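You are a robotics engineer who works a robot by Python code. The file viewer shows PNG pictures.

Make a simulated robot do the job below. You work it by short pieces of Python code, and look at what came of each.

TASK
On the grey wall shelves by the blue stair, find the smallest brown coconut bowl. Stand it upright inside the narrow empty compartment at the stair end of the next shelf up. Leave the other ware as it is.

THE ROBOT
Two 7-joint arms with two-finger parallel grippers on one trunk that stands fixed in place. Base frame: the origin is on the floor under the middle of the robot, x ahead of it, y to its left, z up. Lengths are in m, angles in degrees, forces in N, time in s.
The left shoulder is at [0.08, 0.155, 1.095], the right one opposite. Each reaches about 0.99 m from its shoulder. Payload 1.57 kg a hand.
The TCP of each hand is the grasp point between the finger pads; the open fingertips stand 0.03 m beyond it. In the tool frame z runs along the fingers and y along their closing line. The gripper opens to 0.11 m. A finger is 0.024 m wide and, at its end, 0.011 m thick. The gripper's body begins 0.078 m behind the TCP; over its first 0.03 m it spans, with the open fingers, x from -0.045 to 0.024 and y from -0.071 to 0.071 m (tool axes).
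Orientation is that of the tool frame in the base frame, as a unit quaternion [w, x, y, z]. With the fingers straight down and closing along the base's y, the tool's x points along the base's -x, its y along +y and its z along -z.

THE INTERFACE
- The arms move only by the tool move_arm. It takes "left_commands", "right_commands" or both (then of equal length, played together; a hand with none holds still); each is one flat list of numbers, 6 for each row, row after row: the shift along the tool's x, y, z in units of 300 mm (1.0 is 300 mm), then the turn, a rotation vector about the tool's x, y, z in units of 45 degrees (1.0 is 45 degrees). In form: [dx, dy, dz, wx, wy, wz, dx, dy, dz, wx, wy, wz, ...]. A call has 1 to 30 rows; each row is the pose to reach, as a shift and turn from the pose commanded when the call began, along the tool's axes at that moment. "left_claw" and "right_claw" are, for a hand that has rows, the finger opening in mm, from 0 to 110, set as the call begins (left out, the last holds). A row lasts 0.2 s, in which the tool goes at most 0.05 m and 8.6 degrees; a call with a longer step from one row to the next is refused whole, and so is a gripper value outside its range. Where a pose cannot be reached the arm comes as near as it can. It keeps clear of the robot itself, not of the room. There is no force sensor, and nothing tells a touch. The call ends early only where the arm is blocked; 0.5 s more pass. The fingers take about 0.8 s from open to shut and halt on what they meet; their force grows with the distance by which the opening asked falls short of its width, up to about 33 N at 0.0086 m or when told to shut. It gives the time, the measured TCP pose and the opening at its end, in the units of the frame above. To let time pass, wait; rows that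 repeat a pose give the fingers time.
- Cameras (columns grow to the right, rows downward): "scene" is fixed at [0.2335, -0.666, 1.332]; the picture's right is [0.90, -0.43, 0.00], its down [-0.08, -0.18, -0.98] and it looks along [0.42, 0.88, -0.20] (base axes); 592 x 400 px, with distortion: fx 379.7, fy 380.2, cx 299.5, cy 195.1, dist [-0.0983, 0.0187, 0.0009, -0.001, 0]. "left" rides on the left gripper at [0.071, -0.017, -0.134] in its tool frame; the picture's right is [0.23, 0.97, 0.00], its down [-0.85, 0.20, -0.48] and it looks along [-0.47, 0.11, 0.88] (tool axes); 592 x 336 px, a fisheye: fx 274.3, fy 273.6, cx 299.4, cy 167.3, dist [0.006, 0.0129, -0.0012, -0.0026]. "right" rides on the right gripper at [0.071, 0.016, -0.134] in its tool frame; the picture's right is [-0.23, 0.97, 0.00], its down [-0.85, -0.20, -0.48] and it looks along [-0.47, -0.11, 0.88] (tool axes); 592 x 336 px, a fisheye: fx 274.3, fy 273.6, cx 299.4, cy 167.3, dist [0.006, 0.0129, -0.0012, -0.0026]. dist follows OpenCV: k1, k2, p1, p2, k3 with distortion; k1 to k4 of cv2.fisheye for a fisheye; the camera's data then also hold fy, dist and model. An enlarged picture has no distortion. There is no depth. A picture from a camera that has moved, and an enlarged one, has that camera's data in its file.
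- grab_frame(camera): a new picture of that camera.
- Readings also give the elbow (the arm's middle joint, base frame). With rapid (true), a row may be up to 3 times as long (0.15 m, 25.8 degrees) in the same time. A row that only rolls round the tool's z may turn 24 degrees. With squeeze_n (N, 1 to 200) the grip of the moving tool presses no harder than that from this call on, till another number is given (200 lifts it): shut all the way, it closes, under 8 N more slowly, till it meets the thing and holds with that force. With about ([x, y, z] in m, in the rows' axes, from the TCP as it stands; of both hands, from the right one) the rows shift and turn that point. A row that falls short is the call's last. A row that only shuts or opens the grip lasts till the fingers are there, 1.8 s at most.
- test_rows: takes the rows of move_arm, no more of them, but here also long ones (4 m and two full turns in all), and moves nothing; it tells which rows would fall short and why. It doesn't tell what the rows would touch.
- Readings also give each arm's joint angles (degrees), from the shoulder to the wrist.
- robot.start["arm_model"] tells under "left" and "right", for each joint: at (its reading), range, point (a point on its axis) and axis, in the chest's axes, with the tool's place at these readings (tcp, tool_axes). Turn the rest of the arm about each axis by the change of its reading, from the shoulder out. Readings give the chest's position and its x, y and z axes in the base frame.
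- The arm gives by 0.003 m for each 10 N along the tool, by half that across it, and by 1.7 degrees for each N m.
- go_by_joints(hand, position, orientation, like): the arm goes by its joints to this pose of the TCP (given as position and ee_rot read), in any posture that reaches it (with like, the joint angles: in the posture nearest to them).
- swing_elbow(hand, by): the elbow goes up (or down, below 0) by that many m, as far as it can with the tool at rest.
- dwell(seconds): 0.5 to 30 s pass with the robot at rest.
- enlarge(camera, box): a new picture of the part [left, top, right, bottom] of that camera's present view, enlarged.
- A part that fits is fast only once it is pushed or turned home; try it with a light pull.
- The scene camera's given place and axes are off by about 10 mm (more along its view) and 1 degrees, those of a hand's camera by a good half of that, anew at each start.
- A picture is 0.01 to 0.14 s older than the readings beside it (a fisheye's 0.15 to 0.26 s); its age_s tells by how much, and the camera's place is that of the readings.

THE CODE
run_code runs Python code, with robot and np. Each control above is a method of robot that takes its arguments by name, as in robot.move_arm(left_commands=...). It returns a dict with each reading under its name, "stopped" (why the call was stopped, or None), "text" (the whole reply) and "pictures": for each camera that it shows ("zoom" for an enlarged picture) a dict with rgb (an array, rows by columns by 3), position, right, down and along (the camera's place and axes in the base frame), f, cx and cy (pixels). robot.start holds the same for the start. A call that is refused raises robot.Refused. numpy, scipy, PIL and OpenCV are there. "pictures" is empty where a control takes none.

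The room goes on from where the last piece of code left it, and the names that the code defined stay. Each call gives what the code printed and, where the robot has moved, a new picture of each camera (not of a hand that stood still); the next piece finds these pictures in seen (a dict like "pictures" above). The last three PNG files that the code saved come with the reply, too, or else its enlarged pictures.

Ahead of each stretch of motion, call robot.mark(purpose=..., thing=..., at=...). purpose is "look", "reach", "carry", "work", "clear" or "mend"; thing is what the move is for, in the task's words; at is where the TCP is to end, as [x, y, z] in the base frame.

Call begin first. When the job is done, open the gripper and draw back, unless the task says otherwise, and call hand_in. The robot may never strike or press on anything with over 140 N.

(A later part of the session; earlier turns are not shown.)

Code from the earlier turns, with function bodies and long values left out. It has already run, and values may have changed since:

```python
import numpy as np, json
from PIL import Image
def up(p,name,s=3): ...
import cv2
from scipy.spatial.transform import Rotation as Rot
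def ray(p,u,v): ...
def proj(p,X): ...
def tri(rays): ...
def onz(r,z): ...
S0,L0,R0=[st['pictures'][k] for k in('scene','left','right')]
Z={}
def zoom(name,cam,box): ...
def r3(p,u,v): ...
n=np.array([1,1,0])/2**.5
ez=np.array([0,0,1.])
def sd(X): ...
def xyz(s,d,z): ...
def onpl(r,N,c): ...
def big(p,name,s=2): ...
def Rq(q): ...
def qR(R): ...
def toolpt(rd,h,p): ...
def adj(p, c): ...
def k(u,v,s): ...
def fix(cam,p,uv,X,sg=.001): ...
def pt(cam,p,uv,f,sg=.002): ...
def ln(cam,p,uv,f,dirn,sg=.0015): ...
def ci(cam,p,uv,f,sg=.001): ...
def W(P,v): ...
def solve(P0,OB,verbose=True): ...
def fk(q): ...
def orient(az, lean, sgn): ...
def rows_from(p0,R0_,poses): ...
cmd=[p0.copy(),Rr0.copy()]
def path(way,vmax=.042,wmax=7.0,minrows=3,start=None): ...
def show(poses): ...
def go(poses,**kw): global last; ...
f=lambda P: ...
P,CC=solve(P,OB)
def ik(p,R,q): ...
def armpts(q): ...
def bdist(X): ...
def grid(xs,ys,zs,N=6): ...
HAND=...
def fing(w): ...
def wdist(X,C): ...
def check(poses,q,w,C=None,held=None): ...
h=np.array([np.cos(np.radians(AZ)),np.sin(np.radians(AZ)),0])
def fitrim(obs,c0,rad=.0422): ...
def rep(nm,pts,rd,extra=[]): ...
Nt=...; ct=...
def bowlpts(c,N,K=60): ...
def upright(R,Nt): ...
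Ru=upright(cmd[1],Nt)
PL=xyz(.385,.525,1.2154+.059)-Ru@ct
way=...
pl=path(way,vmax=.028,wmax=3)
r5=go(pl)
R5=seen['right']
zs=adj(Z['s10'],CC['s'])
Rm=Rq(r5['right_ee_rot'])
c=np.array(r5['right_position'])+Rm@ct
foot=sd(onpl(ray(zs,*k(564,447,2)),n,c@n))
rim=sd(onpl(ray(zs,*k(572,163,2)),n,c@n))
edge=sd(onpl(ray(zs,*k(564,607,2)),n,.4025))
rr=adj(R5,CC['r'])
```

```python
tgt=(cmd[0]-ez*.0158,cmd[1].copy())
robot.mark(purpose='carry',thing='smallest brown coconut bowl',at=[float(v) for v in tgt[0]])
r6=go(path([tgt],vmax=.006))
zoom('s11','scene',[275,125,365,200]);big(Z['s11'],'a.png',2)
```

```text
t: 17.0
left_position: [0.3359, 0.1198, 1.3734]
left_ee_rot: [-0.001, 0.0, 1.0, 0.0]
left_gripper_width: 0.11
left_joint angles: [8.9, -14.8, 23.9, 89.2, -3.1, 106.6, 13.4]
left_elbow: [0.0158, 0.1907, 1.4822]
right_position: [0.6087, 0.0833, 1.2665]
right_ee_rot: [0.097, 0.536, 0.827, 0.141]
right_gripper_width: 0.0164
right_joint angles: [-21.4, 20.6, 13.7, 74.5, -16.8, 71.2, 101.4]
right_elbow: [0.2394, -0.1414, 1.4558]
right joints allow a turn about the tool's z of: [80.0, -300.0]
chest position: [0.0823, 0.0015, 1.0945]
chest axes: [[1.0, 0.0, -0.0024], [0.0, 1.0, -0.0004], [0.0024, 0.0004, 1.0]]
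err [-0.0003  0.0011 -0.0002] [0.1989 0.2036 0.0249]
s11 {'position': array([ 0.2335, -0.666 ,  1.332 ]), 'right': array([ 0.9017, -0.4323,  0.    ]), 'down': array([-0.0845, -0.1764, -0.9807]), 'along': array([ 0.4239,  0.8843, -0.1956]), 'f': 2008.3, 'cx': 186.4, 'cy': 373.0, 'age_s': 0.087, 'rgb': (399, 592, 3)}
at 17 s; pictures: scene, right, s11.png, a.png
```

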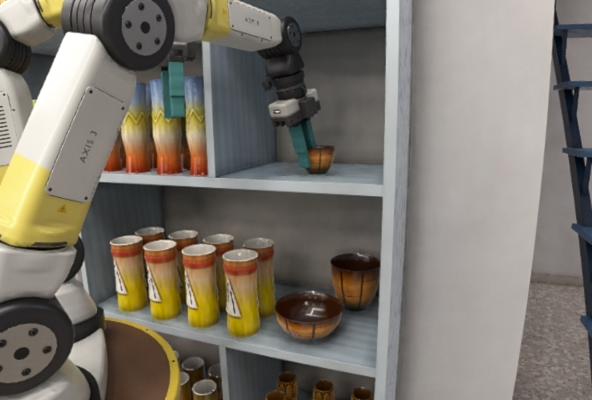

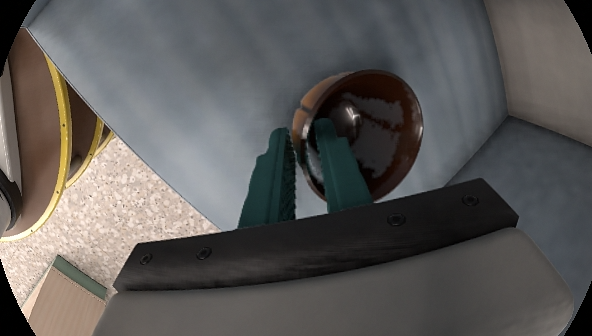

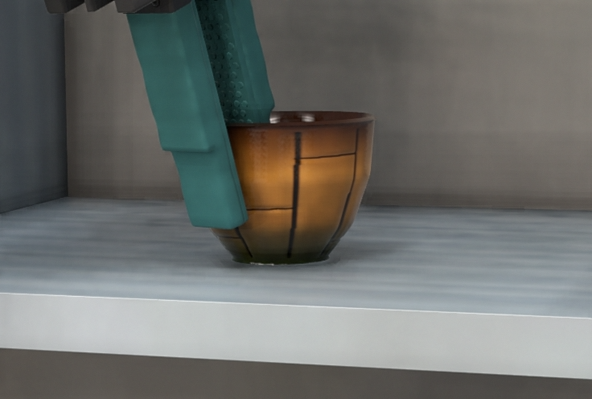

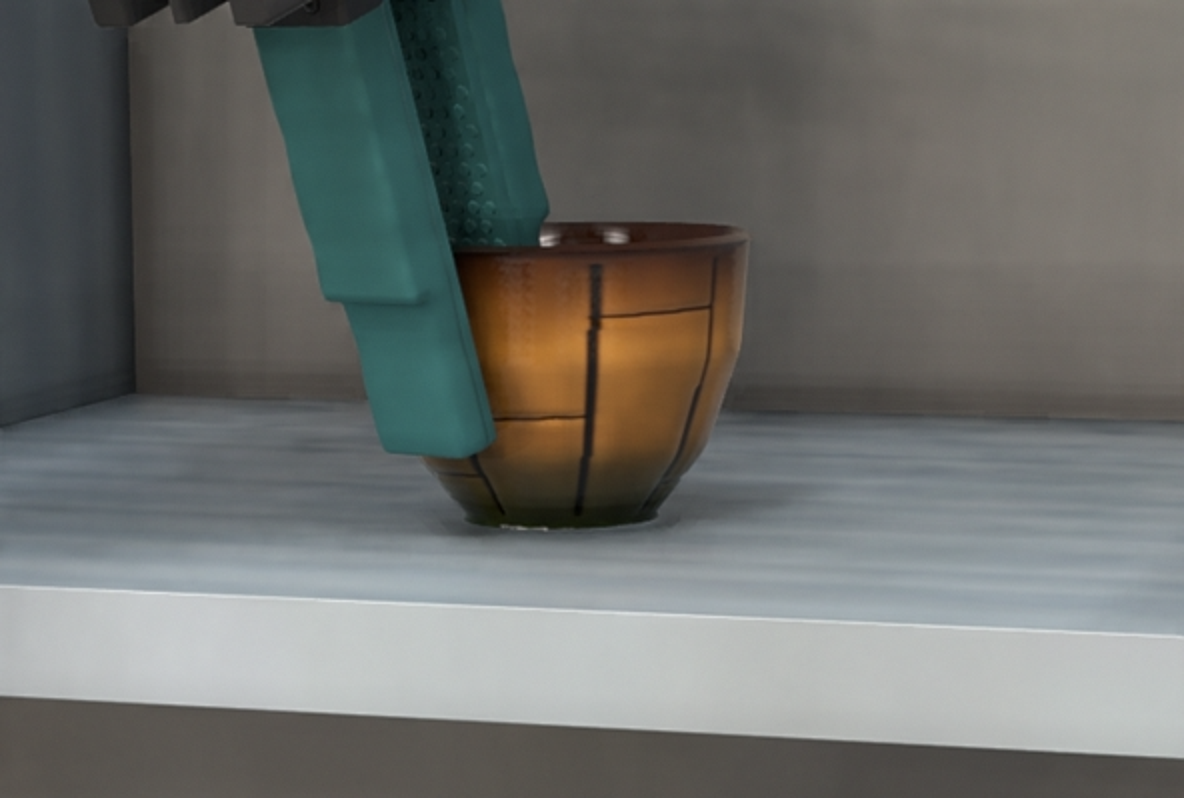

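```python
C2=np.array(r6['right_position'])+Rq(r6['right_ee_rot'])@ct
def leaned(R,deg): return R@Rot.from_rotvec([np.radians(deg),0,0]).as_matrix()
print([np.degrees(np.arccos(-leaned(Ru,d)[2,2])) for d in(-10,10)])
sg_=-1 if leaned(Ru,-10)[2,2]>leaned(Ru,10)[2,2] else 1
wayo=[(cmd[0]-h*.010+ez*.022,leaned(Ru,sg_*5)),(cmd[0]-h*.026+ez*.046,leaned(Ru,sg_*11)),(cmd[0]-h*.07+ez*.06,leaned(Ru,sg_*13)),(xyz(.39,.26,1.335),leaned(Ru,sg_*10))]
plo=path(wayo,vmax=.022,wmax=3.2)
q=check(plo,r6['right_joint angles'],.042,C2)
print(robot.test_rows(right_commands=rows_from(cmd[0],cmd[1],plo))['text'])
robot.mark(purpose='clear',thing='smallest brown coconut bowl',at=[float(v) for v in wayo[-1][0]])
r7=go([tuple(cmd)],right_claw=42)
zoom('s12','scene',[275,125,365,200]);big(Z['s12'],'a.png',2)
```

```text
[np.float64(29.904139963443836), np.float64(9.922763338527876)]
[0.3721 0.4878 1.2694] lean 21 fore 0.050 drum 0.038 hand 0.014 bowl 0.0136 [-21.  20.  14.  75. -17.  71. 101.]
[0.371  0.485  1.2765] lean 22 fore 0.052 drum 0.034 hand 0.021 bowl 0.0135 [-21.  19.  14.  76. -17.  69. 102.]
[0.3691 0.4799 1.2877] lean 25 fore 0.058 drum 0.031 hand 0.031 bowl 0.0141 [-21.  17.  14.  78. -17.  67. 102.]
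[0.3666 0.4735 1.3007] lean 28 fore 0.072 drum 0.033 hand 0.043 bowl 0.0152 [-21.  14.  14.  81. -17.  64. 102.]
[0.3635 0.4654 1.3119] lean 31 fore 0.087 drum 0.038 hand 0.050 bowl 0.0214 [-21.  11.  14.  83. -17.  61. 102.]
[0.3562 0.4506 1.3199] lean 32 fore 0.105 drum 0.046 hand 0.042 bowl 0.0293 [-20.   8.  14.  86. -17.  60. 102.]
[0.3482 0.4302 1.3257] lean 33 fore 0.127 drum 0.062 hand 0.040 bowl 0.0441 [-20.   4.  14.  90. -16.  60. 102.]
[0.3474 0.411  1.3279] lean 33 fore 0.145 drum 0.077 hand 0.046 bowl 0.0561 [-20.   1.  14.  92. -15.  59. 101.]
[0.3479 0.392  1.3297] lean 33 fore 0.163 drum 0.093 hand 0.053 bowl 0.0696 [-19.  -1.  13.  94. -13.  59.  99.]
[0.3492 0.3727 1.3312] lean 33 fore 0.180 drum 0.109 hand 0.062 bowl 0.0848 [-18.  -4.  12.  96. -12.  60.  98.]
[0.3518 0.3533 1.3324] lean 33 fore 0.198 drum 0.125 hand 0.073 bowl 0.1011 [-18.  -7.  11.  98. -10.  60.  96.]
[0.3559 0.3335 1.3334] lean 32 fore 0.216 drum 0.142 hand 0.089 bowl 0.1181 [-17.  -9.  10. 100.  -9.  61.  93.]
[0.362  0.3135 1.3342] lean 32 fore 0.233 drum 0.158 hand 0.108 bowl 0.1359 [-16. -11.   8. 101.  -8.  62.  90.]
[0.3705 0.2932 1.3347] lean 31 fore 0.250 drum 0.174 hand 0.127 bowl 0.1544 [-16. -13.   6. 102.  -7.  63.  87.]
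[0.3801 0.2753 1.3349] lean 31 fore 0.263 drum 0.187 hand 0.137 bowl 0.1712 [-15. -14.   4. 102.  -6.  64.  85.]
[0.3871 0.2642 1.335 ] lean 30 fore 0.272 drum 0.196 hand 0.144 bowl 0.1820 [-15. -15.   3. 102.  -5.  65.  83.]
[0.39  0.26  1.335] lean 30 fore 0.275 drum 0.199 hand 0.146 bowl 0.1862 [-15. -15.   2. 102.  -5.  66.  82.]
every row is in reach
t: 17.7
left_position: [0.3359, 0.1198, 1.3734]
left_ee_rot: [-0.001, 0.0, 1.0, 0.0]
left_gripper_width: 0.11
left_joint angles: [8.9, -14.8, 23.9, 89.2, -3.1, 106.6, 13.4]
left_elbow: [0.0158, 0.1907, 1.4822]
right_position: [0.609, 0.0832, 1.2669]
right_ee_rot: [0.097, 0.536, 0.827, 0.141]
right_gripper_width: 0.0424
right_joint angles: [-21.4, 20.7, 13.7, 74.3, -16.8, 71.3, 101.4]
right_elbow: [0.2391, -0.1438, 1.4547]
right joints allow a turn about the tool's z of: [80.0, -300.0]
chest position: [0.0822, 0.0015, 1.0945]
chest axes: [[1.0, 0.0, -0.0023], [0.0, 1.0, -0.0004], [0.0023, 0.0004, 1.0]]
err [0.     0.001  0.0002] [0.1989 0.2036 0.0249]
s12 {'position': array([ 0.2335, -0.666 ,  1.332 ]), 'right': array([ 0.9017, -0.4323,  0.    ]), 'down': array([-0.0845, -0.1764, -0.9807]), 'along': array([ 0.4239,  0.8843, -0.1956]), 'f': 2008.3, 'cx': 186.4, 'cy': 373.0, 'age_s': 0.102, 'rgb': (399, 592, 3)}
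at 18 s; pictures: scene, right, s12.png, a.png
```

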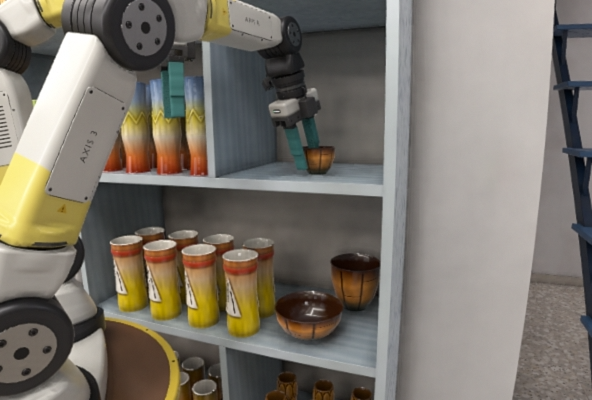

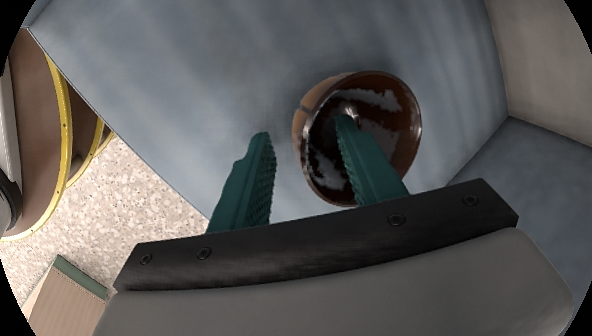

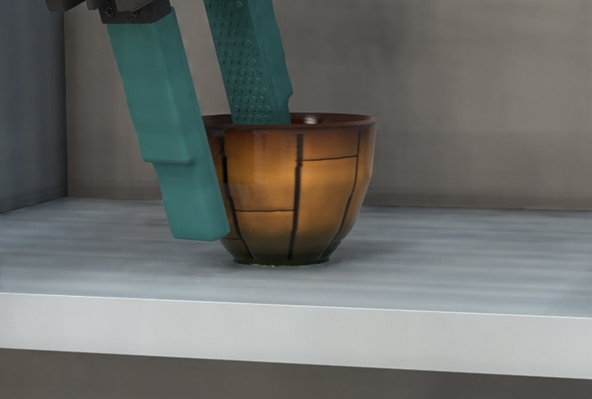

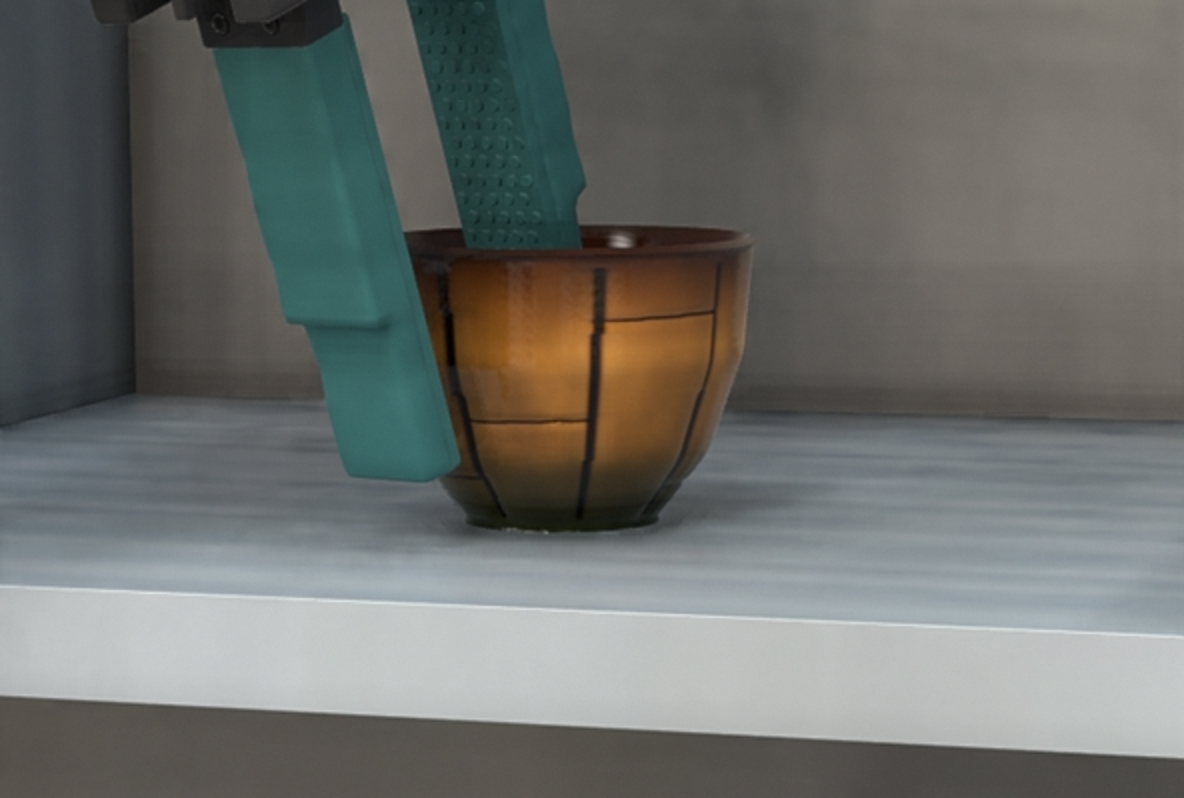

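```python
wayo=[(cmd[0]-h*.010+ez*.022,leaned(Ru,-5)),(cmd[0]-h*.024+ez*.046,leaned(Ru,-10)),(xyz(.378,.42,1.327),leaned(Ru,-11)),(xyz(.44,.26,1.335),leaned(Ru,-8))]
plo=path(wayo,vmax=.024,wmax=3.2)
q=check(plo,r7['right_joint angles'],.042,C2)
LH=np.array(r7['left_position'])+np.r_[HAND,fing(.11),grid((-.05,.05),(-.05,.05),(-.29,-.2))]@Rq(r7['left_ee_rot']).T
dl=[np.linalg.norm((p+HAND@R.T)[:,None]-LH[None],axis=2).min() for p,R in plo];print('to left hand',np.round(dl,3))
t=robot.test_rows(right_commands=rows_from(cmd[0],cmd[1],plo));print(t['text'])
if min(dl)>.04 and 'every row is in reach' in t['text']:
    robot.mark(purpose='clear',thing='smallest brown coconut bowl',at=[float(v) for v in wayo[-1][0]])
    r8=go(plo)
```

```text
[0.3721 0.4878 1.2692] lean 21 fore 0.050 drum 0.038 hand 0.014 bowl 0.0136 [-21.  20.  14.  75. -17.  71. 101.]
[0.371  0.485  1.2761] lean 22 fore 0.052 drum 0.034 hand 0.020 bowl 0.0136 [-21.  19.  14.  76. -17.  69. 102.]
[0.369  0.4798 1.2878] lean 25 fore 0.059 drum 0.031 hand 0.031 bowl 0.0141 [-21.  17.  14.  78. -17.  67. 102.]
[0.3655 0.473  1.3033] lean 28 fore 0.072 drum 0.032 hand 0.046 bowl 0.0166 [-21.  13.  14.  81. -17.  64. 102.]
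[0.3642 0.4627 1.3151] lean 30 fore 0.086 drum 0.034 hand 0.052 bowl 0.0234 [-21.  11.  14.  82. -17.  63. 102.]
[0.3702 0.4424 1.3228] lean 31 fore 0.106 drum 0.043 hand 0.052 bowl 0.0319 [-19.   8.  14.  85. -15.  62. 100.]
[0.3782 0.4194 1.3271] lean 31 fore 0.127 drum 0.059 hand 0.063 bowl 0.0458 [-17.   5.  13.  87. -13.  62.  97.]
[0.3853 0.3986 1.329 ] lean 31 fore 0.146 drum 0.075 hand 0.071 bowl 0.0596 [-16.   2.  12.  89. -12.  62.  94.]
[0.3926 0.3778 1.3307] lean 31 fore 0.165 drum 0.092 hand 0.079 bowl 0.0770 [-14.  -0.  11.  91. -10.  62.  91.]
[0.4003 0.3569 1.3321] lean 31 fore 0.183 drum 0.110 hand 0.091 bowl 0.0961 [-13.  -3.  10.  93.  -8.  63.  88.]
[0.4083 0.3359 1.3332] lean 30 fore 0.201 drum 0.127 hand 0.103 bowl 0.1163 [-12.  -5.   8.  94.  -6.  63.  85.]
[0.4166 0.3149 1.3341] lean 30 fore 0.219 drum 0.145 hand 0.115 bowl 0.1372 [-11.  -7.   7.  95.  -5.  64.  82.]
[0.4253 0.2939 1.3346] lean 29 fore 0.236 drum 0.162 hand 0.123 bowl 0.1585 [-10.  -8.   5.  96.  -4.  65.  79.]
[0.4331 0.2755 1.3349] lean 29 fore 0.250 drum 0.177 hand 0.129 bowl 0.1774 [-9. -9.  3. 97. -3. 67. 76.]
[0.4381 0.2642 1.335 ] lean 28 fore 0.257 drum 0.185 hand 0.134 bowl 0.1892 [ -9. -10.   2.  97.  -2.  68.  75.]
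[0.44  0.26  1.335] lean 28 fore 0.259 drum 0.189 hand 0.136 bowl 0.1936 [ -8. -10.   2.  97.  -2.  68.  74.]
to left hand [0.112 0.106 0.095 0.083 0.077 0.07  0.064 0.063 0.064 0.061 0.066 0.077
 0.093 0.106 0.115 0.118]
every row is in reach
t: 21.3
left_position: [0.335, 0.118, 1.3745]
left_ee_rot: [-0.001, 0.0, 1.0, 0.0]
left_gripper_width: 0.11
left_joint angles: [8.9, -14.6, 23.9, 89.1, -3.1, 106.6, 13.4]
left_elbow: [0.0168, 0.1933, 1.4808]
right_position: [0.4936, -0.1263, 1.3352]
right_ee_rot: [0.136, 0.528, 0.815, 0.197]
right_gripper_width: 0.0424
right_joint angles: [-8.9, -10.4, 1.4, 96.9, -2.3, 67.9, 74.6]
right_elbow: [0.0466, -0.221, 1.4793]
right joints allow a turn about the tool's z of: [100.0, -250.0]
chest position: [0.0817, 0.0005, 1.0944]
chest axes: [[1.0, 0.0, -0.0017], [0.0, 1.0, 0.0001], [0.0017, -0.0001, 1.0]]
err [-0.0014  0.001   0.0002] [ 0.2106 -0.0595  0.0057]
at 21 s; pictures: scene, right
```

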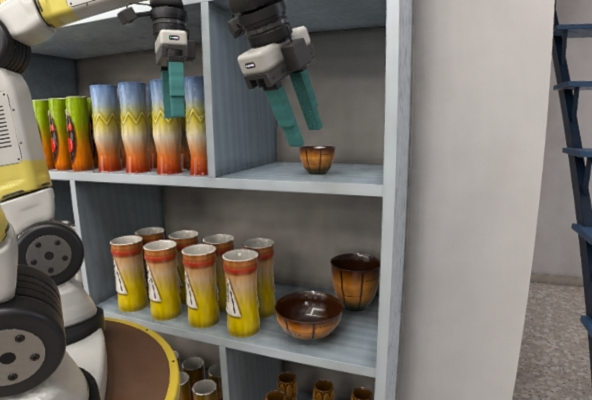

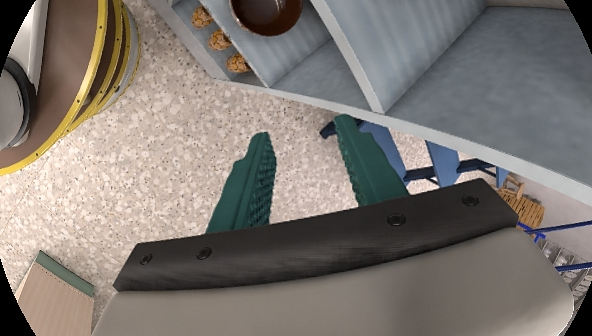

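```python
zoom('s13','scene',[275,125,365,200]);zoom('s14','scene',[265,240,415,390])
S9=robot.grab_frame(camera='scene')['pictures']['scene']
D=np.abs(cv2.GaussianBlur(S9['rgb'],(3,3),0).astype(int)-cv2.GaussianBlur(S0['rgb'],(3,3),0).astype(int)).clip(0,85).astype(np.uint8)*3
Image.fromarray(D).resize((1184,800)).save('d.png');big(Z['s13'],'a.png',2)
Image.fromarray(np.hstack([Z['zs1']['rgb'],Z['s14']['rgb']])).save('b.png')
```

```text
s13 {'position': array([ 0.2335, -0.666 ,  1.332 ]), 'right': array([ 0.9017, -0.4323,  0.    ]), 'down': array([-0.0845, -0.1764, -0.9807]), 'along': array([ 0.4239,  0.8843, -0.1956]), 'f': 2008.3, 'cx': 186.4, 'cy': 373.0, 'age_s': 0.096, 'rgb': (399, 592, 3)}
s14 {'position': array([ 0.2335, -0.666 ,  1.332 ]), 'right': array([ 0.9017, -0.4323,  0.    ]), 'down': array([-0.0845, -0.1764, -0.9807]), 'along': array([ 0.4239,  0.8843, -0.1956]), 'f': 968.0, 'cx': 188.3, 'cy': -114.6, 'age_s': 0.096, 'rgb': (399, 592, 3)}
at 21 s; pictures: d.png, a.png, b.png
```

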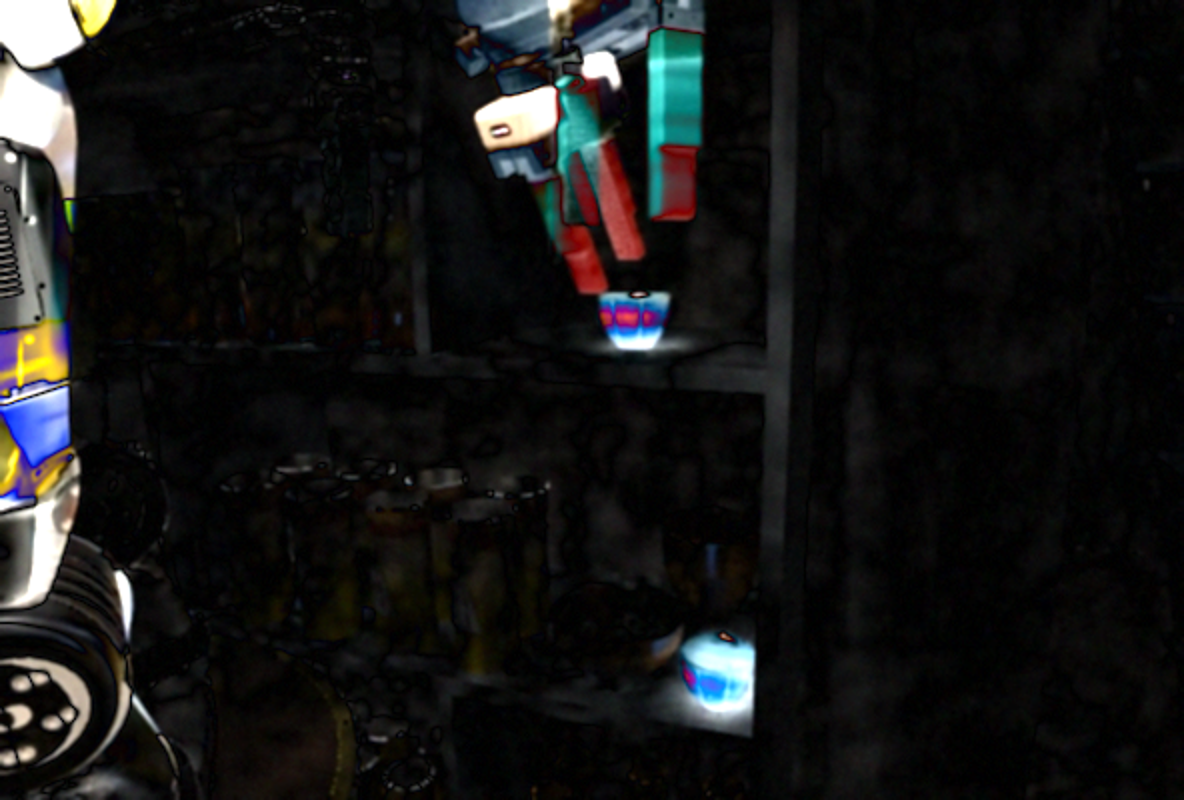

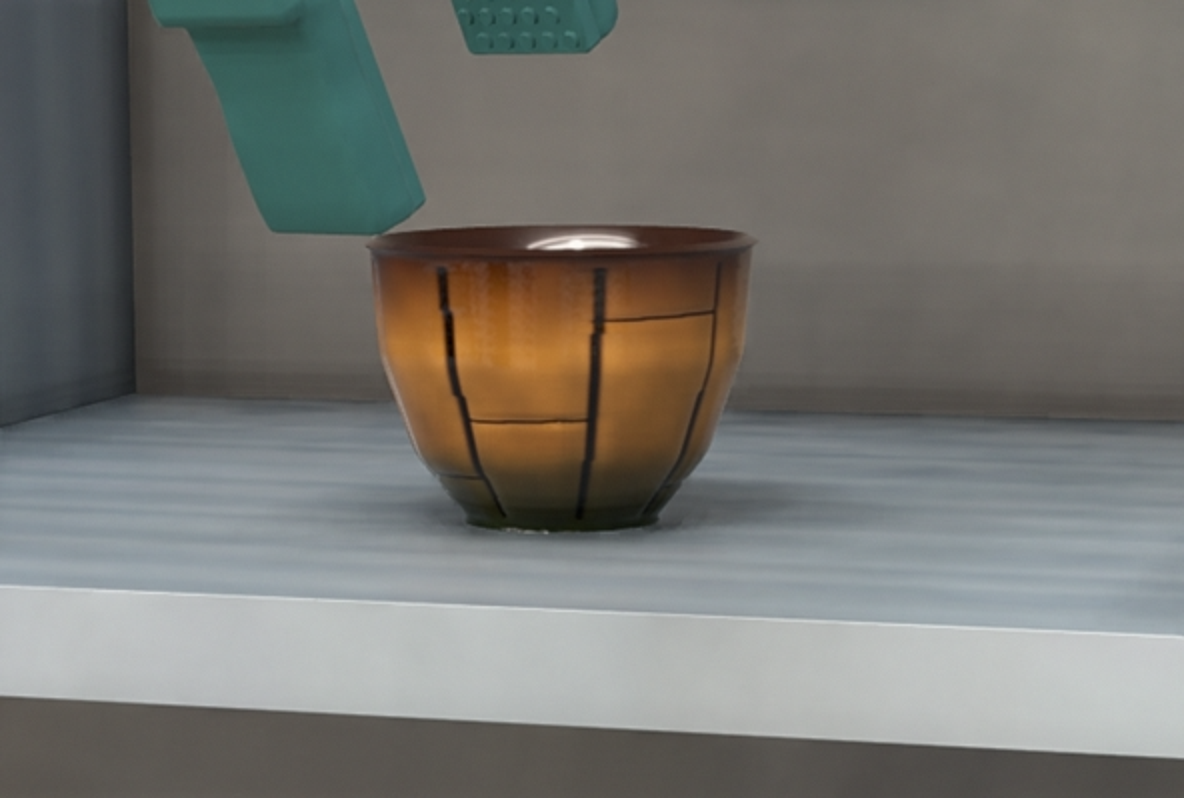

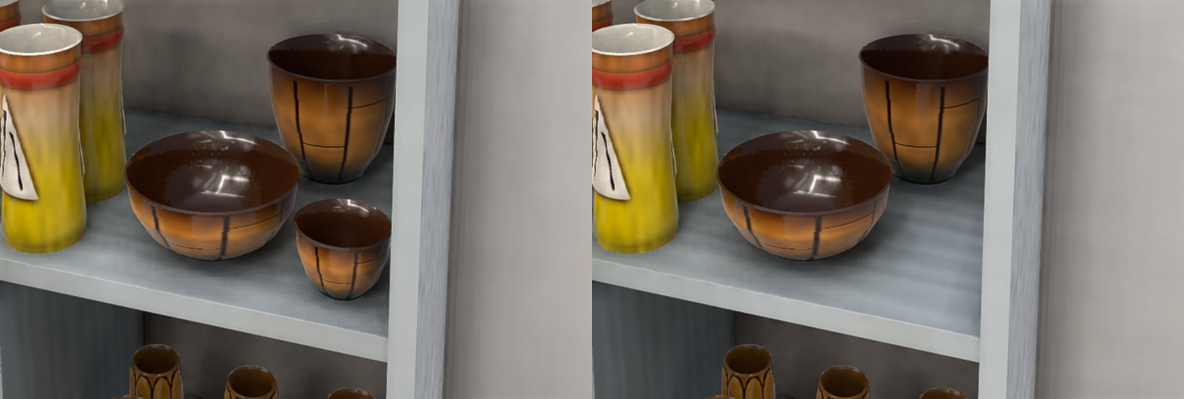

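Request:
hand_in()

```text
Handed in.
```

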